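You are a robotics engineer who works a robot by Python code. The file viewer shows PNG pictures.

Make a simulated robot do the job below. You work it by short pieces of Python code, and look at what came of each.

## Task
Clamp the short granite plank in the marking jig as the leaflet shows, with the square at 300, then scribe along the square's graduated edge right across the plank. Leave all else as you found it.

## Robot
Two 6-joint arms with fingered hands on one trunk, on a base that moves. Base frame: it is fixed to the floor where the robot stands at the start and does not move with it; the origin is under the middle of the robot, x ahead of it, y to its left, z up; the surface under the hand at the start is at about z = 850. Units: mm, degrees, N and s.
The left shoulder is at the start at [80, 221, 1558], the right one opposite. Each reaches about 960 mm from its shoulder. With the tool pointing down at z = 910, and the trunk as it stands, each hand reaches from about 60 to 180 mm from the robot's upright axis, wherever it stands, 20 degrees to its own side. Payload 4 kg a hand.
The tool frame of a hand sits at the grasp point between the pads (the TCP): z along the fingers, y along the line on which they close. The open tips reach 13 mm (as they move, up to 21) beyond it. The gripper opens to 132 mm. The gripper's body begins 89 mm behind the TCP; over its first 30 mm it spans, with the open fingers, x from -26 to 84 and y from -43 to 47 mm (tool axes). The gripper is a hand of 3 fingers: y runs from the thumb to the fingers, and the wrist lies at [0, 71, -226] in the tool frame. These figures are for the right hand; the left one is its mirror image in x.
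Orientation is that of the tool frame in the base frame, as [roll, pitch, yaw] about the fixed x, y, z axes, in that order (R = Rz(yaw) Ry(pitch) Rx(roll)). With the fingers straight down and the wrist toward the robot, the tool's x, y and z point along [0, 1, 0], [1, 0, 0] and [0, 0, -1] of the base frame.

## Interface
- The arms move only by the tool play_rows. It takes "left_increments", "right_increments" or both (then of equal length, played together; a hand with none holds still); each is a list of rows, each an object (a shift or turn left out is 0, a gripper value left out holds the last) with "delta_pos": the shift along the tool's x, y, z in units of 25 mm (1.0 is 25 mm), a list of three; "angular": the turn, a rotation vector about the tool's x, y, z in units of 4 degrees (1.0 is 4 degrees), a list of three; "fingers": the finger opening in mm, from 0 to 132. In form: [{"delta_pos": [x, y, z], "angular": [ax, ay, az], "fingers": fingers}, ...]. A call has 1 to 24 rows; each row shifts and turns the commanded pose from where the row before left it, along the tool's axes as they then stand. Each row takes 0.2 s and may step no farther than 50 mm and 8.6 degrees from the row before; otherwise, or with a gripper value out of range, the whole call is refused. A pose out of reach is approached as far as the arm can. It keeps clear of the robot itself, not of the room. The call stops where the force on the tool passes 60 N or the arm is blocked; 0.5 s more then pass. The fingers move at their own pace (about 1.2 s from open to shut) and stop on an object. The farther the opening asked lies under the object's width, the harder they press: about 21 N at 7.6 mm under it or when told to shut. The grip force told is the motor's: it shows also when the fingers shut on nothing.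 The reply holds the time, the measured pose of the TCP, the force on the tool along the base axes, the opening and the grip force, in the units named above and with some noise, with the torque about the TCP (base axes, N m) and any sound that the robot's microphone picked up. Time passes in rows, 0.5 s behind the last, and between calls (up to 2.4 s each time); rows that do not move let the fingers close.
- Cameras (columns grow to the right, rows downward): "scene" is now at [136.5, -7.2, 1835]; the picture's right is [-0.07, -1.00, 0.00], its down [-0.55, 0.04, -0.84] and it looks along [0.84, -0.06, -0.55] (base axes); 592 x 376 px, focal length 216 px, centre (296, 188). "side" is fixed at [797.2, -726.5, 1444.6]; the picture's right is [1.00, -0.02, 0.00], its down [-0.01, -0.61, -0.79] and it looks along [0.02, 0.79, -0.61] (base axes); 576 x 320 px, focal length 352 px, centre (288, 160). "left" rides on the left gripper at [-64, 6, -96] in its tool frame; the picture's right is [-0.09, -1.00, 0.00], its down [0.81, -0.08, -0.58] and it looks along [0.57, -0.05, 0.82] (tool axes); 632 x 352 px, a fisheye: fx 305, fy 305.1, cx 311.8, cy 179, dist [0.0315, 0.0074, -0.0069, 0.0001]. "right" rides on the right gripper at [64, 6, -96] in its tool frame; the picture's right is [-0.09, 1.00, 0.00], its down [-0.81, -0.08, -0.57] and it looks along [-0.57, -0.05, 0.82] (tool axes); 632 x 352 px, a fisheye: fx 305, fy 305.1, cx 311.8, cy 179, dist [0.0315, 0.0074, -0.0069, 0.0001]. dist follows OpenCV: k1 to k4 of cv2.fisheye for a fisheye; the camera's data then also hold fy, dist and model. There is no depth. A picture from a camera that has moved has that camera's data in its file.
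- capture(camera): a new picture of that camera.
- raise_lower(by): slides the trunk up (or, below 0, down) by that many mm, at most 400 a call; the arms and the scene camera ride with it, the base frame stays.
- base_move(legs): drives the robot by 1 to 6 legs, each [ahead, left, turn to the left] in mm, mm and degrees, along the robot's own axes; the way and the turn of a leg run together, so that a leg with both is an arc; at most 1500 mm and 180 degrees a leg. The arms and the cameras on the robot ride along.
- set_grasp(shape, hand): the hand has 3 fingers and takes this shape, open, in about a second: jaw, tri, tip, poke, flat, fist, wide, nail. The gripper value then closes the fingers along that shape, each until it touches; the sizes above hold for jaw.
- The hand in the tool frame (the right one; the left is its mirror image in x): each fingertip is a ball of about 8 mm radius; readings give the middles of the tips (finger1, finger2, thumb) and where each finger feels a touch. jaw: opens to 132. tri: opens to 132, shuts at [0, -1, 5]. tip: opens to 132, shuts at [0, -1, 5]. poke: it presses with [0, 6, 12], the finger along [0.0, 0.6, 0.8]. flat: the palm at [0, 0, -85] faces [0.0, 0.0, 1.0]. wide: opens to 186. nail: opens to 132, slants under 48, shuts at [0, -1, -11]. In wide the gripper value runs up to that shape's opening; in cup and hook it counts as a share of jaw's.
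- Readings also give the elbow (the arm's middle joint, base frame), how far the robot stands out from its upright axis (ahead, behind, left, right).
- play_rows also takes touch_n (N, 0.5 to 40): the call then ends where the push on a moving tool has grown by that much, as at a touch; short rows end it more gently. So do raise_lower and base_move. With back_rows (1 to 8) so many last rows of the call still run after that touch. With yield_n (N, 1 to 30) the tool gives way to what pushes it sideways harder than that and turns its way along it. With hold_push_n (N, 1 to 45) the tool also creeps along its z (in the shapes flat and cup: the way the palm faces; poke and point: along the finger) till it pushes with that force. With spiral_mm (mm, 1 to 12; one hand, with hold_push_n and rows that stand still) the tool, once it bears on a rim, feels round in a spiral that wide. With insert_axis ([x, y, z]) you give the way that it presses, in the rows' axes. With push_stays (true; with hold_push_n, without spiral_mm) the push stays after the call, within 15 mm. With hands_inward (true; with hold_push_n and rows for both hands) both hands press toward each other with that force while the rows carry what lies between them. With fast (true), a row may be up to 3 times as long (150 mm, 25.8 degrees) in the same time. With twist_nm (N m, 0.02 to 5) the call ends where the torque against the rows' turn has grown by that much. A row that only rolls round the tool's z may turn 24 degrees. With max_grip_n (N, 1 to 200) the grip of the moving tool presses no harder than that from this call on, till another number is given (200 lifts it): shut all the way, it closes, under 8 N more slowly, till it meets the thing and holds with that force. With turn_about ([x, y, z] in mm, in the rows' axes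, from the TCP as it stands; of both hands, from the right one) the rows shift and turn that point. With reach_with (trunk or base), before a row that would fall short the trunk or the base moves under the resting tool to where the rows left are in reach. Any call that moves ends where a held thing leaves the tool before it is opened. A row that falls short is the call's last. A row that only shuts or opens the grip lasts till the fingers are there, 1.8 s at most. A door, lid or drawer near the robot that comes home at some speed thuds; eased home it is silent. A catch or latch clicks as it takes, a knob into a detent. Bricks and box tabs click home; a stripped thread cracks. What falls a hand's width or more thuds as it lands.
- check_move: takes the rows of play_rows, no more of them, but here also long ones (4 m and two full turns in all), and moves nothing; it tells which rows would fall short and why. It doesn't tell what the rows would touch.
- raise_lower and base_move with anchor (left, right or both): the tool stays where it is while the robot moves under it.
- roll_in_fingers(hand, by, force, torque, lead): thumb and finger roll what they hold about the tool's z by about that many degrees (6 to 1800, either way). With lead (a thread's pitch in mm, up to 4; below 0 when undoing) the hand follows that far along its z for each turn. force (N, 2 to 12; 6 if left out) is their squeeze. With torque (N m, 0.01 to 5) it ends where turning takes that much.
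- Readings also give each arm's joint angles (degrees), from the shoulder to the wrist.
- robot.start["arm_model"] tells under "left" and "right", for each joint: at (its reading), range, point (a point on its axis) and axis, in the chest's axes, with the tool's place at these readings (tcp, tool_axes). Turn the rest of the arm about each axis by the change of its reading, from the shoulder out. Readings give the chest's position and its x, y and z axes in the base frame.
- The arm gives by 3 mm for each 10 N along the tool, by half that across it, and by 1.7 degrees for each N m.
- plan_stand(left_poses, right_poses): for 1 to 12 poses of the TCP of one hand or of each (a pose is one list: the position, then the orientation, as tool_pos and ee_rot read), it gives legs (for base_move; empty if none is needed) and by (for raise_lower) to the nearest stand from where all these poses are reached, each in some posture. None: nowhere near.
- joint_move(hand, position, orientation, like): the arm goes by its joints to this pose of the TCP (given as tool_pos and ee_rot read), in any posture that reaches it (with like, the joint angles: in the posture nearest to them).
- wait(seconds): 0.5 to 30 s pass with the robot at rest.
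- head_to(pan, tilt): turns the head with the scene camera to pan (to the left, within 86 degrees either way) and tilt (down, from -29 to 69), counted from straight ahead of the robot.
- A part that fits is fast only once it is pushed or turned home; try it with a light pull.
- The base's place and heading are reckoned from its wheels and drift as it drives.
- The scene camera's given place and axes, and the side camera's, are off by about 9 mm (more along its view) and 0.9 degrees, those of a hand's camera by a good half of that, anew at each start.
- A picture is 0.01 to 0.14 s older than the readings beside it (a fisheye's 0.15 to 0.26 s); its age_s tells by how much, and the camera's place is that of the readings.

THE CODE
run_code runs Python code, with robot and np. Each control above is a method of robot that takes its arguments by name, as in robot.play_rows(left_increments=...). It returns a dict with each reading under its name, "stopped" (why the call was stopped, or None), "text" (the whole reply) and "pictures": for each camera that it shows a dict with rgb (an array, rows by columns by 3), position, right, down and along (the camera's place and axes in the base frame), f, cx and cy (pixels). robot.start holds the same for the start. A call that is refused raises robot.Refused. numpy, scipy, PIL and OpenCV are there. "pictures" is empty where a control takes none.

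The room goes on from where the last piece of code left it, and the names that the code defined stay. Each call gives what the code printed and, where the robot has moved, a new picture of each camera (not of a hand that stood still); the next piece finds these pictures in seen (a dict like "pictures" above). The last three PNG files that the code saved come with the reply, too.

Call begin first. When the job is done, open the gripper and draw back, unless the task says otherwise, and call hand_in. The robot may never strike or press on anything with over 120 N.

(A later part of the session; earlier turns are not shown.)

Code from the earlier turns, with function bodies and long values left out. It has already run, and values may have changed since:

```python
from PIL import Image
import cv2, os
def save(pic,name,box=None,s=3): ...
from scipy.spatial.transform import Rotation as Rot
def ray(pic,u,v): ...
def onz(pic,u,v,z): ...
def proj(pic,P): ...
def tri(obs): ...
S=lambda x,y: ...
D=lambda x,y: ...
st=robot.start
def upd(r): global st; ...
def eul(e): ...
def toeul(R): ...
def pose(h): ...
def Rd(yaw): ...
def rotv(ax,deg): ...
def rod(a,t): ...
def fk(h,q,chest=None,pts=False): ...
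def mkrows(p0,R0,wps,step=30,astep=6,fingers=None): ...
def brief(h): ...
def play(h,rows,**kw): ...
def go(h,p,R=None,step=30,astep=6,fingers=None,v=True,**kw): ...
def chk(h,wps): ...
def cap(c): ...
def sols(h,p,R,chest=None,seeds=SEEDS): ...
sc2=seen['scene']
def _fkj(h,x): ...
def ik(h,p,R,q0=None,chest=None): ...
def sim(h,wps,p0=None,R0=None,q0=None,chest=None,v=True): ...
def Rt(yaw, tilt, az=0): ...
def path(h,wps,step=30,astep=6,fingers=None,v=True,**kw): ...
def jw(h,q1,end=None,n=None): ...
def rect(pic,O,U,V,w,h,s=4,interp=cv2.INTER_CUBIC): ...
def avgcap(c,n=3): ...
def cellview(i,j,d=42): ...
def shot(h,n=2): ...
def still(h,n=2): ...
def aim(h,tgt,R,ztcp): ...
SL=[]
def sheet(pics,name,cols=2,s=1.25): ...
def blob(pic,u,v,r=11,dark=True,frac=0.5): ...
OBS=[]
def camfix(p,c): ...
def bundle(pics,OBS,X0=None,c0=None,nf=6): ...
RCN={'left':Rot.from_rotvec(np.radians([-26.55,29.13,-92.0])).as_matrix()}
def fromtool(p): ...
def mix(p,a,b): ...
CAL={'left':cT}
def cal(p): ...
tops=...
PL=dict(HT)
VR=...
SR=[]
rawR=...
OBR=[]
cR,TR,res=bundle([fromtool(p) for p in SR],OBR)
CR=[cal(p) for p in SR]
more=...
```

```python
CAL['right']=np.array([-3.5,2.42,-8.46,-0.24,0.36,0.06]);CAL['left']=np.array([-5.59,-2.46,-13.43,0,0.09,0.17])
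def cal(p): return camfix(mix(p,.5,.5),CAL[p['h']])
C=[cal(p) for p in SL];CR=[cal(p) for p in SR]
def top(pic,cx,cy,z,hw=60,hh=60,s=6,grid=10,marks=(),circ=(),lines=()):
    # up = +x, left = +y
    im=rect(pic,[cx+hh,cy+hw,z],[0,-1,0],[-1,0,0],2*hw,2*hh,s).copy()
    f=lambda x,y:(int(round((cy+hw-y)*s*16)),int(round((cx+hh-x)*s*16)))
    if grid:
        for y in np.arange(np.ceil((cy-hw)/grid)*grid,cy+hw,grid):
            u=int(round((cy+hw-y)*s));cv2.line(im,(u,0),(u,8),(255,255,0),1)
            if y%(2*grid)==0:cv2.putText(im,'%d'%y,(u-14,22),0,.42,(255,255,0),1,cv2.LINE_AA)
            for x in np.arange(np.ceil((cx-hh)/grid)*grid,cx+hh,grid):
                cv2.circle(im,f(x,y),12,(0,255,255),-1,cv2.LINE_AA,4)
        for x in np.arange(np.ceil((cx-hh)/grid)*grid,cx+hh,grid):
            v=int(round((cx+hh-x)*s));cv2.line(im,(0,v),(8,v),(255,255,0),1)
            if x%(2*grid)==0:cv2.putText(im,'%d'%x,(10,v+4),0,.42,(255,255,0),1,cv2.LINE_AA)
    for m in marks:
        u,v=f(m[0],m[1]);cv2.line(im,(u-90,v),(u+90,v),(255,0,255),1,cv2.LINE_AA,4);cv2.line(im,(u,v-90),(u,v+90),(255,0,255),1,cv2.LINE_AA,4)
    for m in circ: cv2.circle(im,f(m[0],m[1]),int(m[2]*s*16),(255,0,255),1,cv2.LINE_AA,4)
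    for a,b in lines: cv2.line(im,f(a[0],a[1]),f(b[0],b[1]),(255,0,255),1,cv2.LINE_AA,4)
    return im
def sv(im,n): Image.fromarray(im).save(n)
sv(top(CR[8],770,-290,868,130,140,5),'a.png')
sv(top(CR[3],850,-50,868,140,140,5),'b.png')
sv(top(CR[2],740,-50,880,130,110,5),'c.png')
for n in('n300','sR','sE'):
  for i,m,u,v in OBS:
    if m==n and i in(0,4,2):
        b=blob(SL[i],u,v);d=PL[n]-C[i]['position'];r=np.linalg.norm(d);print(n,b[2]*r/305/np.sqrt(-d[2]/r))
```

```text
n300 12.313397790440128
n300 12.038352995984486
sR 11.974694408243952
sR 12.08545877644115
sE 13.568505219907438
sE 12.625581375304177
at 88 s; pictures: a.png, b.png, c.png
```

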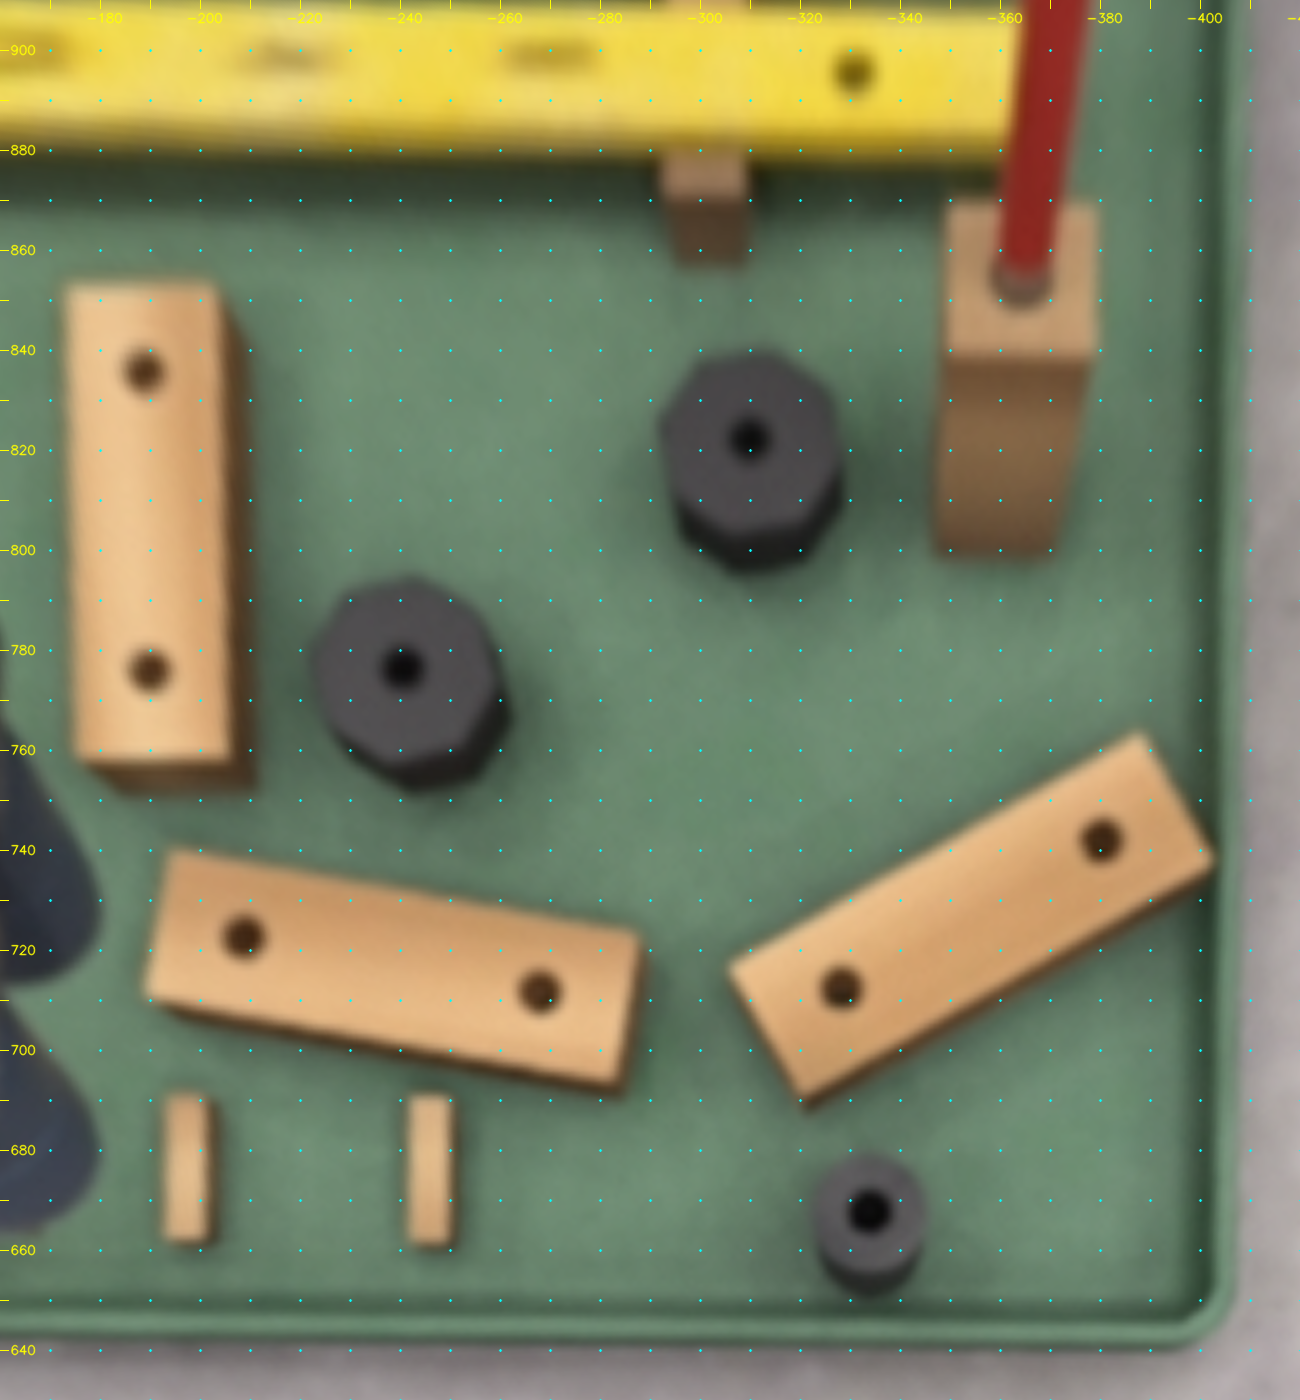

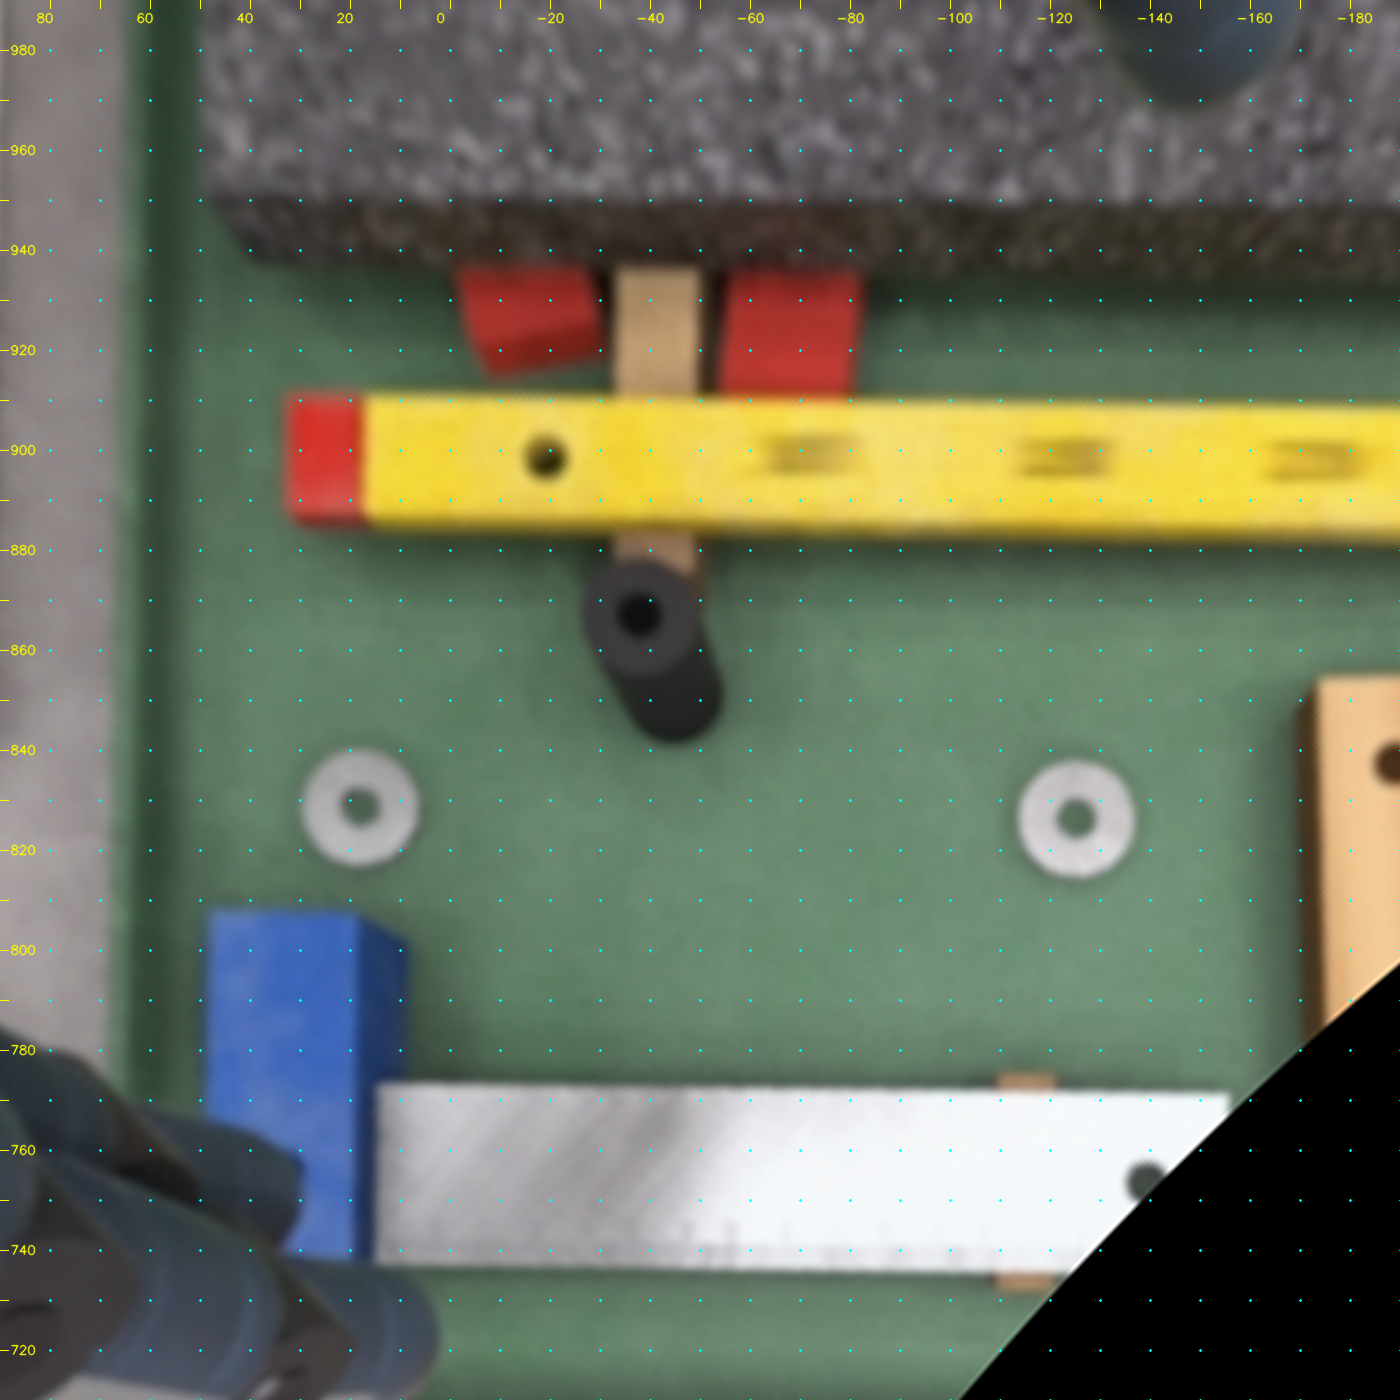

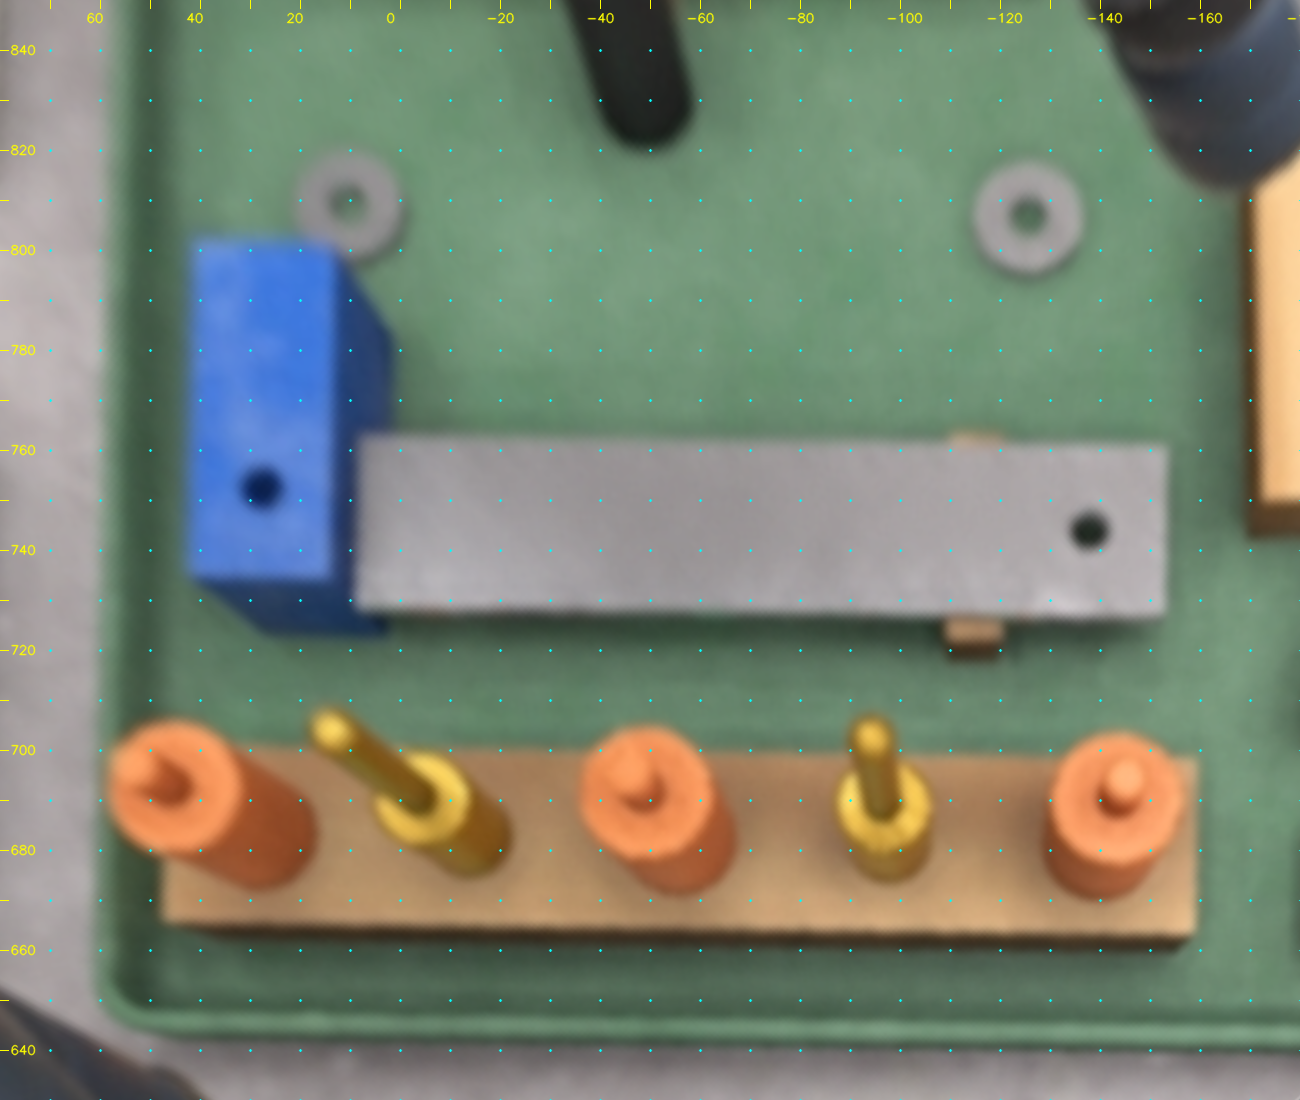

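```python
f=lambda x,y:((x%790+.5)/1.25-.5,(y%440+.5)/1.25-.5)
X,rs=tri([(C[2],*f(254,476)),(C[3],*f(959,535)),(C[4],*f(181,45)),(C[5],*f(957,152))]);print('button',X,rs)
zb=X[2]-15
for p in[(999,530),(960,620),(915,655),(850,610),(975,480),(900,441)]:print(onz(C[3],*f(*p),zb))
for p in[(250,376),(336,376),(293,342)]:print(onz(sc2,*p,zb))
r=upd(robot.head_to(pan=-35,tilt=69));p=cap('scene');save(p,'a.png',None,2.5);s69=p
print(r['robot x, y, heading'])
```

```text
button [289.12 231.26 253.29] [array([ 0.2, -0. ]), array([-0.5,  0.1]), array([0.9, 0.5]), array([-0.5, -0.4])]
[363.17 291.64 238.29]
[393.09  51.57 238.29]
[ 327.25 -106.76  238.29]
[ 100.4  -109.94  238.29]
[248.15 354.24 238.29]
[ 21.9  330.98 238.29]
[ 85.77 252.16 238.29]
[  85.73 -219.39  238.29]
[237.92  17.7  238.29]
[140.1, 97.2, 0.2]
at 90 s; pictures: scene, side, a.png
```

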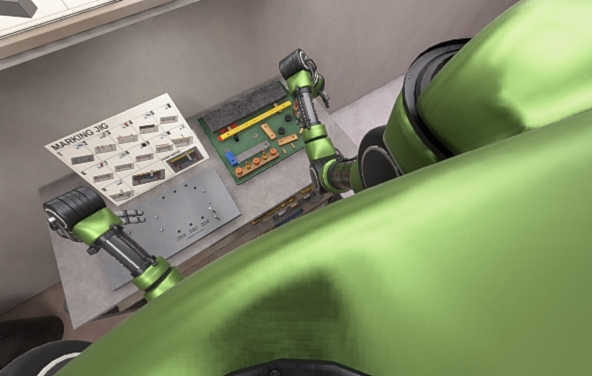

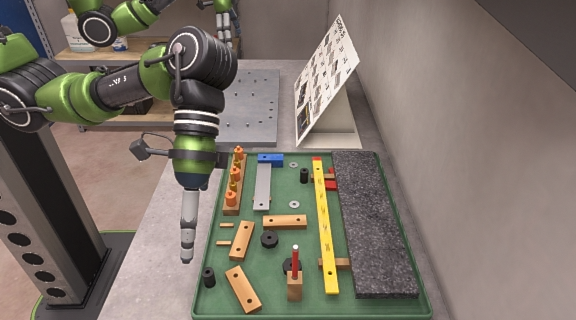

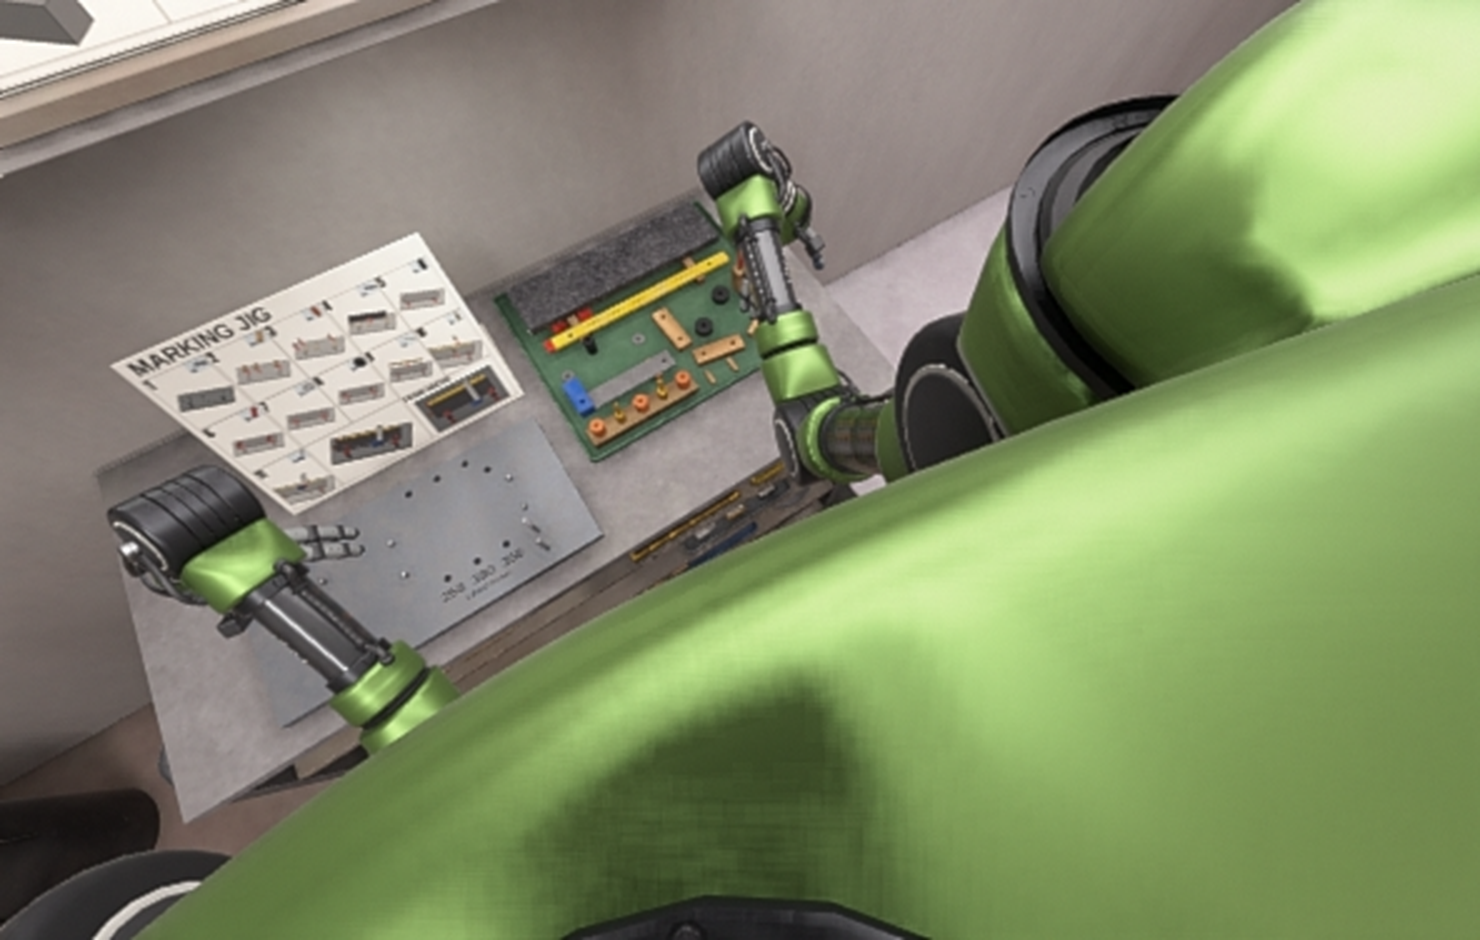

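```python
r=upd(robot.head_to(pan=0,tilt=50))
W=[([560,-380,1090],Rt(190,0)),([470,-400,1090],Rt(205,5,-45))]
e,_=sim('right',W)
if e<2: path('right',W);upd(robot.wait(seconds=.5));pf=cal(shot('right'))
W=[([380,-420,1090],Rt(180,10,-90))]
sim('right',W)
sv(top(CR[7],200,-500,0,500,500,1,100),'a.png')
sv(top(C[3],200,-400,0,500,500,1,100),'b.png')
```

```text
[ 560. -380. 1090.] err 0.0 [  30.54    6.76    0.    120.67  -29.67  -97.81 -142.41]
[ 470. -400. 1090.] err 0.1 [  44.98   -6.76    0.    134.66  -12.93  -84.85 -163.11]
right: t=93.6 pos=[470.0, -397.2, 1090.5] rot=[-174.9, 1.7, -155.1] F=[-0.4, -0.6, -0.2] T=[0.01, 0.02, 0.02] w=131.8 gf=0.0 q=[44.0, -7.4, 0.0, 135.0, -13.8, -84.4, -162.0] stop=None
[ 380. -420. 1090.] err 0.0 [  50.54  -13.94    0.    139.28  -29.52  -83.77 -148.52]
at 94 s; pictures: scene, right, side, a.png, b.png
```

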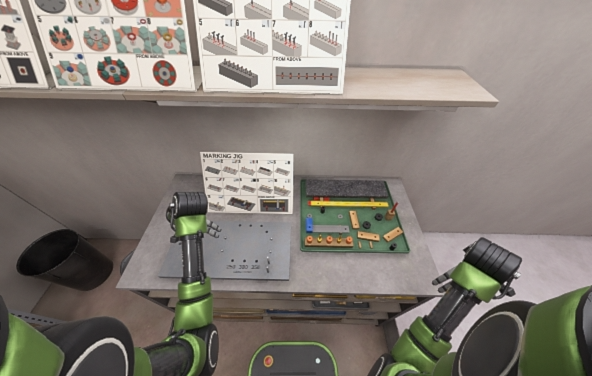

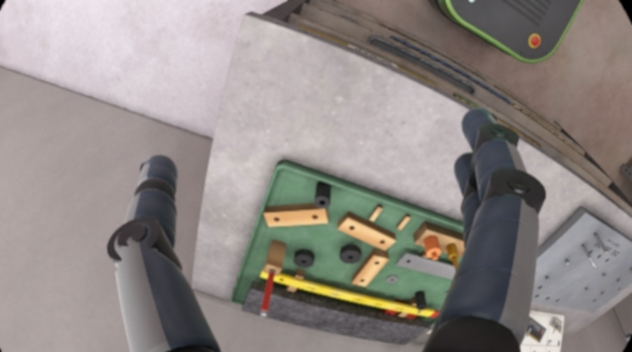

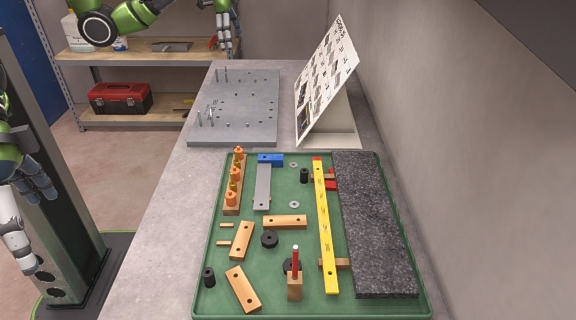

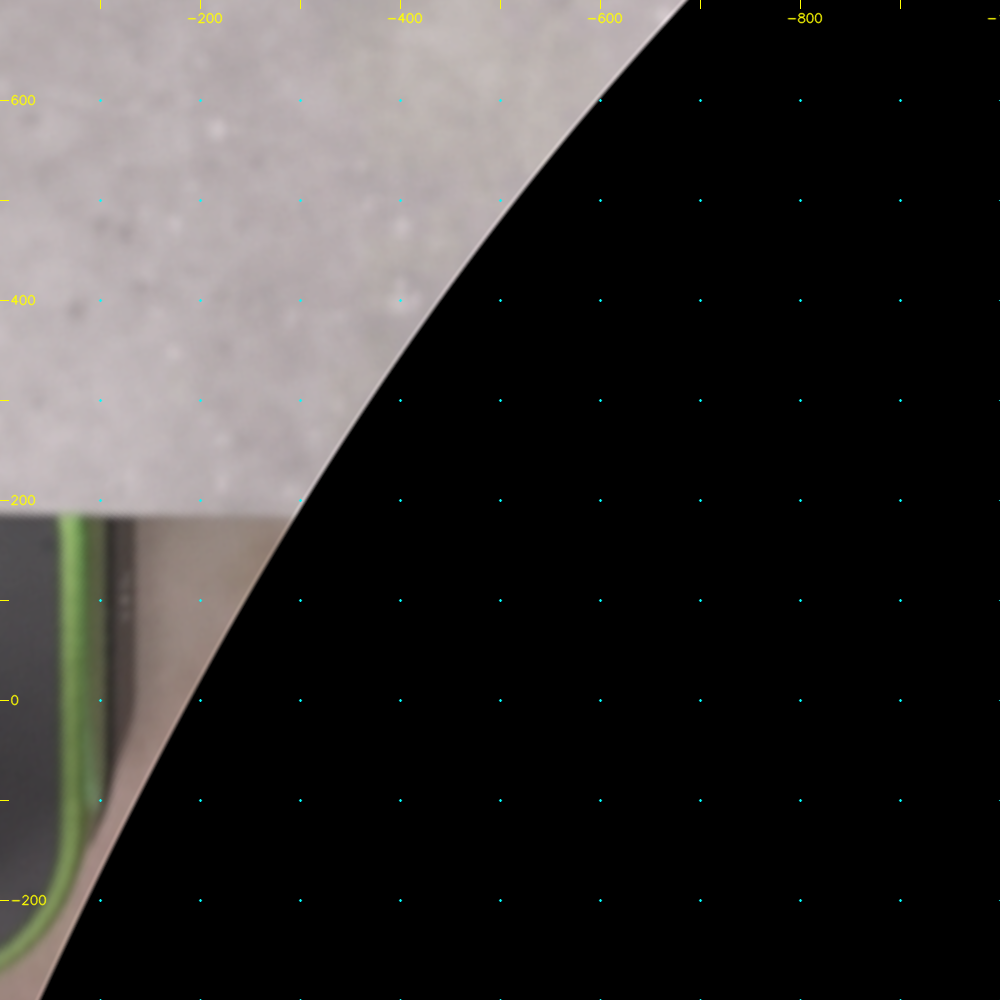

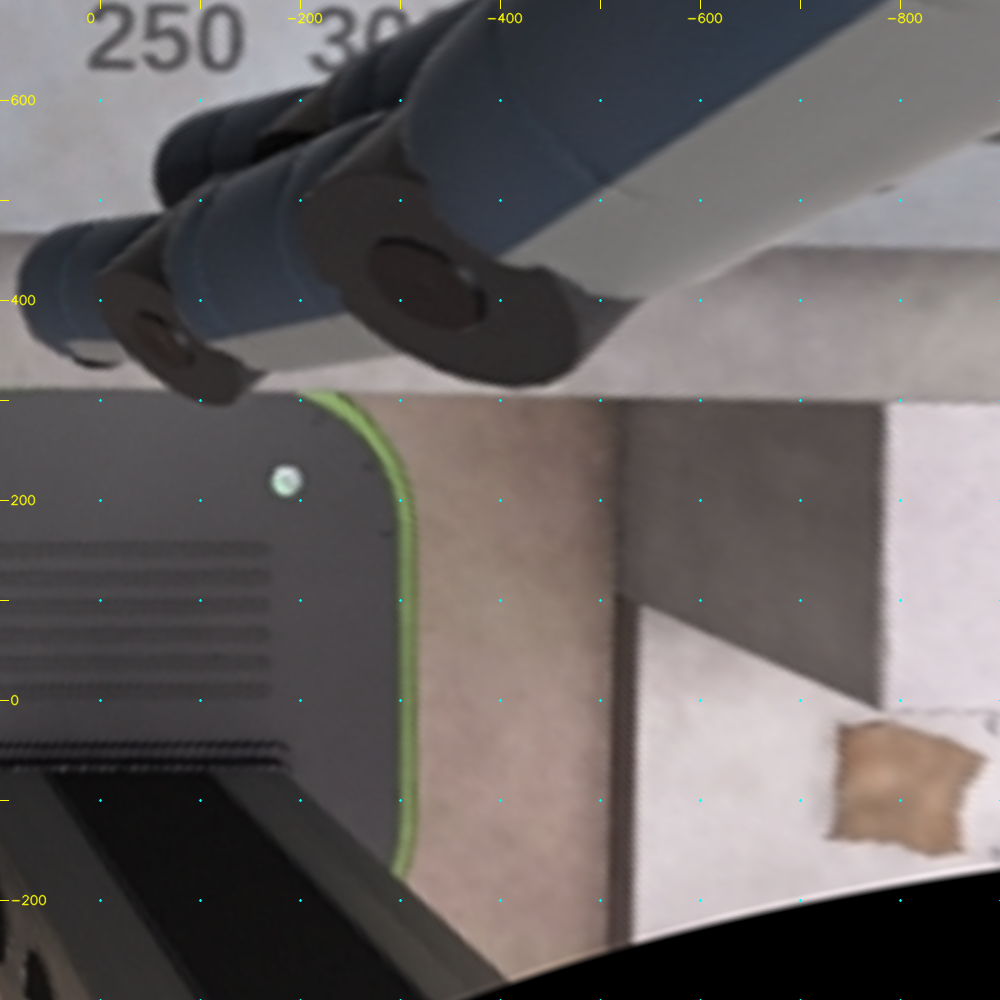

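```python
r=upd(robot.base_move(legs=[[20,-277,0]]));print(r['text'])
go('left',[640,300,1020],Rt(5,5));upd(robot.wait(seconds=.5))
def plate_fix(p,names=('n250','n300','n350','f250','f300','f350','sR','sL','sE'),M=None,v=True,maxd=9):
    M=M or PL;out={}
    for n in names:
        u,w=proj(p,M[n])
        if not(15<u<617 and 13<w<339):continue
        b=blob(p,u,w,r=13)
        if b is None:continue
        X=onz(p,b[0],b[1],M[n][2]);d=M[n]-p['position'];r=np.linalg.norm(d);dia=b[2]*r/305/np.sqrt(-d[2]/r)
        if 10.5<dia<14 and np.linalg.norm(X-M[n])<maxd: out[n]=X
        if v:print(n,X-M[n],round(dia,1),n in out)
    return out
cL,HX,res=bundle([mix(p,.5,.5) for p in SL],OBS);CAL['left']=cL;C=[cal(p) for p in SL]
PL=dict(HX)
for n in sorted({k for d in tops.values() for k in d}):
    PL[n]=tri([(C[i],*f(*d[n])) for i,d in tops.items() if n in d])[0]
p=cal(shot('left'));o=plate_fix(p)
sv(top(p,680,330,871,200,140,3.5,20,marks=[PL[n] for n in HX]),'a.png')
```

```text
time_s: 96.7
left_tool_pos: [660.0, 162.9, 1059.1]
left_ee_rot: [-178.4, -10.0, -10.2]
left_force: [-0.7, -0.5, 0.6]
left_torque: [-0.02, -0.02, 0.0]
left_grip_width: 132.3
left_grip_force: 0.1
left_shape: jaw
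left_fingertips: [[-12.3, 74.3, 4.5], [11.6, 74.3, 5.4], [0.3, -74.9, 3.6]]
left_joint angles: [9.2, 3.3, 0.0, 117.8, -35.7, -94.9, -117.2]
left_elbow: [297.0, 46.2, 1135.0]
right_tool_pos: [490.2, -681.9, 1090.0]
right_ee_rot: [-174.9, 1.7, -155.3]
right_force: [0.2, -0.1, 0.3]
right_torque: [0.0, 0.03, 0.02]
right_grip_width: 131.8
right_grip_force: 0.0
right_shape: jaw
right_fingertips: [[11.4, 74.1, 4.8], [-12.3, 74.0, 4.8], [0.2, -74.7, 3.6]]
right_joint angles: [43.9, -7.4, 0.0, 135.0, -13.9, -84.4, -162.0]
right_elbow: [229.1, -398.4, 1129.9]
trunk travel left (down, up): [-760.0, 80.0]
robot x, y, heading: [156.3, -183.5, -0.0]
stands out: [527.0, 290.0, 434.0, 581.0]
chest position: [162.9, -187.5, 1507.7]
chest axes: [[1.0, 0.0025, -0.0018], [-0.0025, 1.0, 0.0014], [0.0018, -0.0014, 1.0]]
head pan, tilt: [-0.1, 50.0]
left: t=98.4 pos=[638.3, 303.7, 1020.3] rot=[179.6, -4.9, 5.1] F=[-0.3, -1.0, 1.0] T=[-0.01, -0.01, -0.01] w=132.3 gf=0.0 q=[26.8, 10.2, 0.0, 103.2, -34.5, -91.7, -117.9] stop=None
rms 0.366695721801314 cal [ -5.59  -2.46 -13.43   0.     0.09   0.17] +- [0.48 0.48 0.6  0.08 0.08 0.05]
n250 [-0.64 -3.67  0.  ] 13.1 True
n300 [-0.62 -3.75  0.  ] 13.0 True
f250 [-0.76 -3.55  0.  ] 12.8 True
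f300 [-0.54 -3.6   0.  ] 12.4 True
f350 [-0.73 -3.64  0.  ] 12.5 True
sR [-0.71 -3.66  0.  ] 12.7 True
sL [ 3.98 -4.56  0.  ] 38.4 False
sE [-0.68 -3.05  0.  ] 14.3 False
at 99 s; pictures: scene, right, left, side, a.png
```

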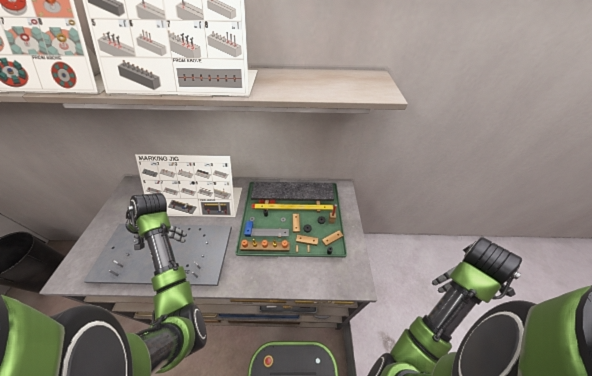

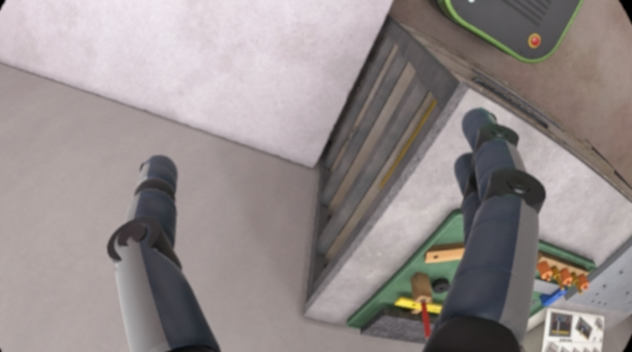

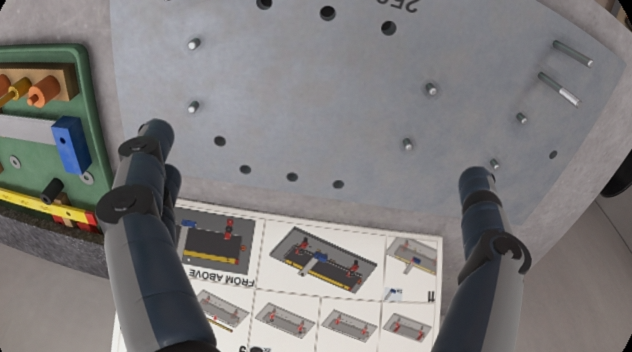

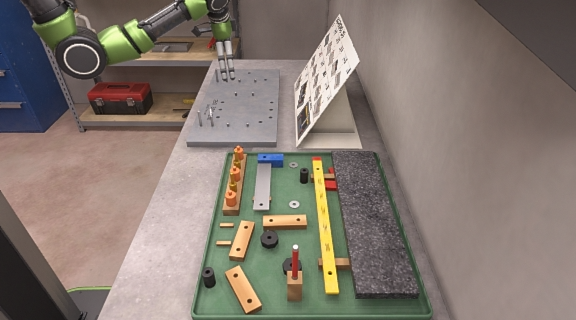

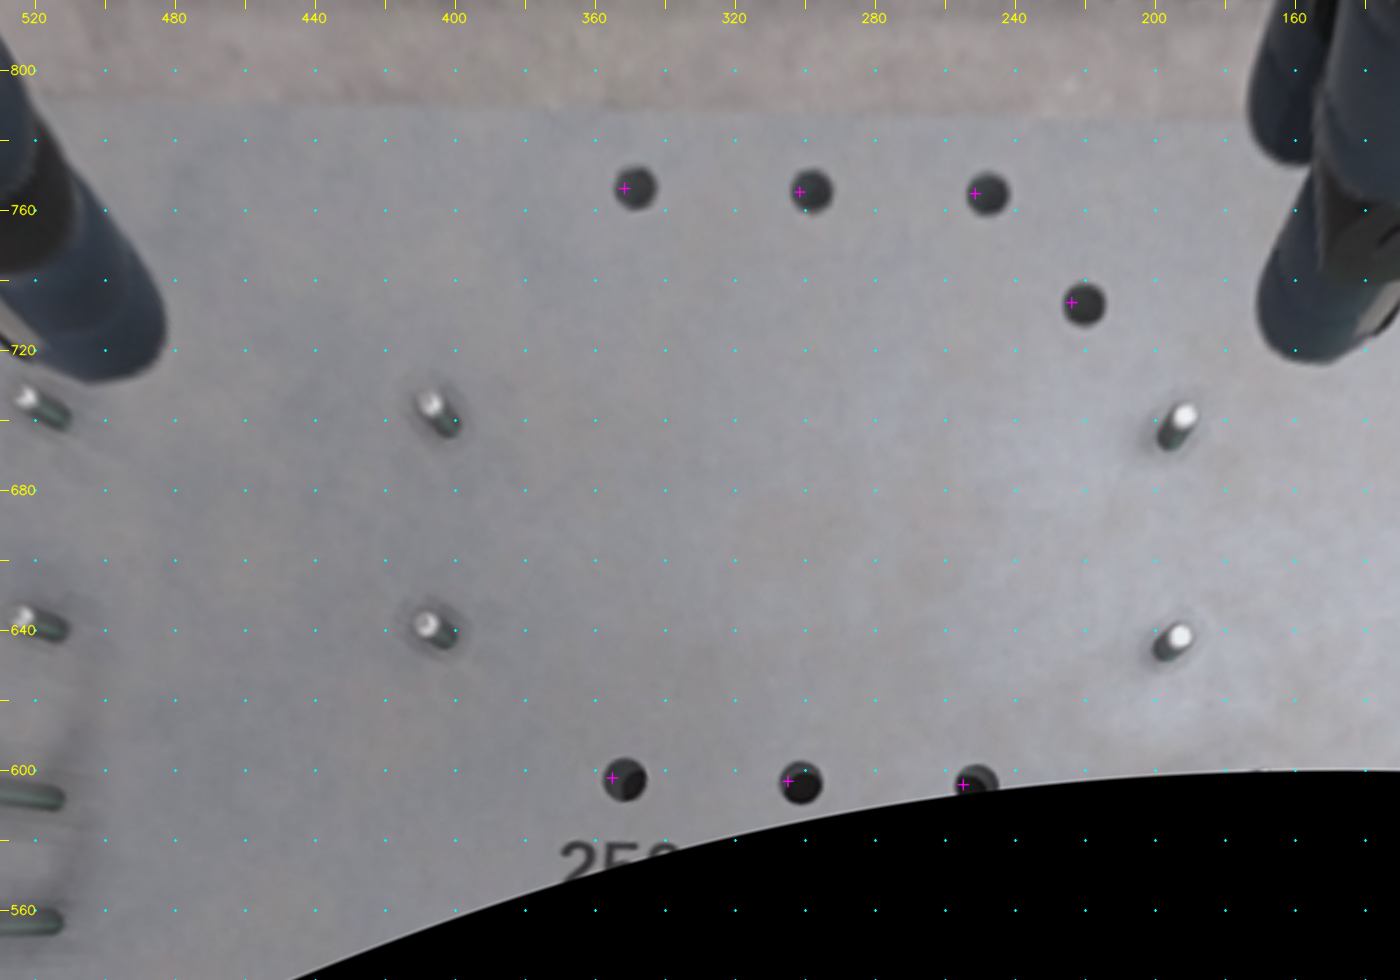

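```python
off=np.mean([o[n]-PL[n] for n in o],0)
for n in PL:PL[n]=PL[n]+off
for n in TR:TR[n]=TR[n]+off
def grip(h,w,n=1,v=False,**kw):
    r=upd(robot.play_rows(**{h+'_increments':[dict(fingers=float(w))]+[{}]*(n-1)},**kw))
    if v:print(brief(h),st[h+'_fingertips'])
    return r
go('left',[690,300,960],Rd(0))
ims=[]
for shape in('jaw','tip','tri','nail'):
    upd(robot.set_grasp(shape=shape,hand='left'))
    for w in(110,70,48,36,30,22,10,0):
        grip('left',w,2);print(shape,w,st['left_grip_width'],st['left_grip_force'],st['left_fingertips'])
        if w in(30,10):
            p=cal(shot('left',1));im=cv2.resize(p['rgb'],None,fx=3,fy=3,interpolation=cv2.INTER_CUBIC)
            for t in st['left_fingertips']:
                X=p['tp']+p['tR']@np.array(t);u,v=proj(p,X);cv2.circle(im,(int(u*3+1),int(v*3+1)),int(8*305*3/np.linalg.norm(X-p['position'])),(255,0,255),1)
            ims.append(im[250:750,700:1200])
upd(robot.set_grasp(shape='jaw',hand='left'))
sheet(ims,'a.png',4,0.8)
```

```text
left: t=100.0 pos=[690.7, 296.9, 960.9] rot=[179.7, -0.1, 0.1] F=[0.2, 0.1, -0.1] T=[-0.02, 0.01, 0.04] w=132.3 gf=0.0 q=[22.8, 17.0, 0.0, 84.0, -36.2, -84.3, -114.6] stop=None
jaw 110 109.1 0.0 [[-11.7, 62.3, 5.6], [12.0, 62.2, 4.9], [0.6, -63.0, 4.3]]
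jaw 70 68.3 0.1 [[-11.9, 42.2, 5.2], [11.8, 42.5, 5.7], [0.1, -43.4, 4.0]]
jaw 48 47.7 0.0 [[-12.6, 31.6, 5.4], [12.5, 32.1, 4.9], [-0.3, -32.3, 4.3]]
jaw 36 36.0 0.1 [[-12.4, 25.6, 5.2], [12.6, 26.8, 4.8], [-0.3, -26.9, 3.5]]
jaw 30 28.7 0.1 [[-12.1, 23.0, 6.1], [12.1, 22.9, 6.1], [0.1, -24.1, 4.3]]
jaw 22 21.8 0.1 [[-12.4, 18.7, 4.8], [12.2, 19.1, 5.5], [0.5, -19.1, 3.9]]
jaw 10 10.2 0.2 [[-12.4, 13.2, 5.2], [11.3, 12.9, 4.8], [0.3, -14.3, 3.9]]
jaw 0 0.0 20.2 [[-12.4, 0.1, 4.0], [12.1, 0.6, 4.9], [0.5, -2.2, 0.8]]
tip 110 109.8 0.2 [[-12.2, 62.8, 5.6], [12.2, 63.4, 5.1], [0.0, -63.8, 3.7]]
tip 70 69.1 0.1 [[-11.9, 42.2, 5.3], [11.9, 41.9, 5.0], [-0.3, -44.2, 4.2]]
tip 48 48.2 0.0 [[-11.9, 31.7, 5.3], [12.3, 31.1, 5.6], [0.1, -32.4, 4.2]]
tip 36 35.0 0.1 [[-11.7, 24.3, 6.1], [12.0, 25.5, 5.2], [-0.2, -26.3, 3.4]]
tip 30 27.5 0.1 [[-12.0, 21.1, 6.2], [11.7, 23.8, 4.6], [-0.4, -24.2, 4.0]]
tip 22 22.6 0.0 [[-12.3, 18.9, 5.7], [12.0, 19.5, 4.4], [0.3, -19.7, 3.8]]
tip 10 11.0 0.1 [[-12.3, 12.5, 5.4], [12.2, 12.2, 5.2], [-0.4, -13.4, 4.1]]
tip 0 0.0 21.4 [[-12.2, 2.6, 3.8], [12.0, 2.3, 2.3], [-0.7, -1.6, 0.8]]
tri 110 109.0 0.1 [[-12.3, 61.6, 5.7], [12.5, 61.6, 5.0], [-0.4, -62.1, 4.6]]
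tri 70 68.8 0.1 [[-11.6, 41.8, 5.3], [12.1, 42.1, 4.8], [0.2, -44.2, 3.6]]
tri 48 46.9 0.1 [[-11.9, 30.8, 5.2], [12.1, 30.9, 4.7], [-0.1, -32.2, 3.1]]
tri 36 35.9 0.1 [[-12.3, 24.9, 5.3], [12.6, 26.0, 4.4], [-1.0, -27.2, 3.8]]
tri 30 28.8 0.1 [[-11.7, 20.9, 5.1], [11.7, 20.7, 4.5], [0.1, -20.6, 2.9]]
tri 22 22.6 0.2 [[-11.9, 18.4, 4.9], [12.2, 19.3, 5.1], [0.2, -20.4, 3.2]]
tri 10 9.3 0.2 [[-12.1, 11.5, 4.6], [11.9, 11.3, 4.7], [0.1, -13.2, 3.5]]
tri 0 0.3 20.6 [[-12.0, 3.2, 4.1], [11.5, 3.6, 3.1], [-0.2, -0.8, 2.5]]
nail 110 109.5 0.0 [[-11.9, 62.2, 6.0], [11.3, 62.0, 4.5], [0.0, -64.1, 4.2]]
nail 70 71.2 0.1 [[-11.5, 43.8, 5.1], [11.5, 42.1, 5.7], [0.0, -41.9, 4.1]]
nail 48 47.9 0.1 [[-12.0, 32.0, -10.8], [11.4, 32.0, -10.9], [-0.8, -32.0, -12.1]]
nail 36 35.9 0.0 [[-11.7, 25.8, -10.8], [12.1, 26.1, -11.4], [-0.3, -27.0, -11.7]]
nail 30 29.2 0.1 [[-12.3, 22.9, -10.7], [12.2, 22.5, -10.3], [0.3, -23.6, -11.7]]
nail 22 22.9 0.1 [[-12.1, 18.5, -11.1], [12.2, 17.8, -11.0], [0.5, -19.7, -11.7]]
nail 10 9.9 0.0 [[-11.9, 13.5, -9.8], [12.5, 13.0, -11.1], [0.2, -13.6, -12.2]]
nail 0 0.0 20.8 [[-12.0, 1.7, -12.6], [12.1, 2.4, -12.9], [0.2, -2.5, -15.0]]
at 146 s; pictures: scene, left, side, a.png
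```

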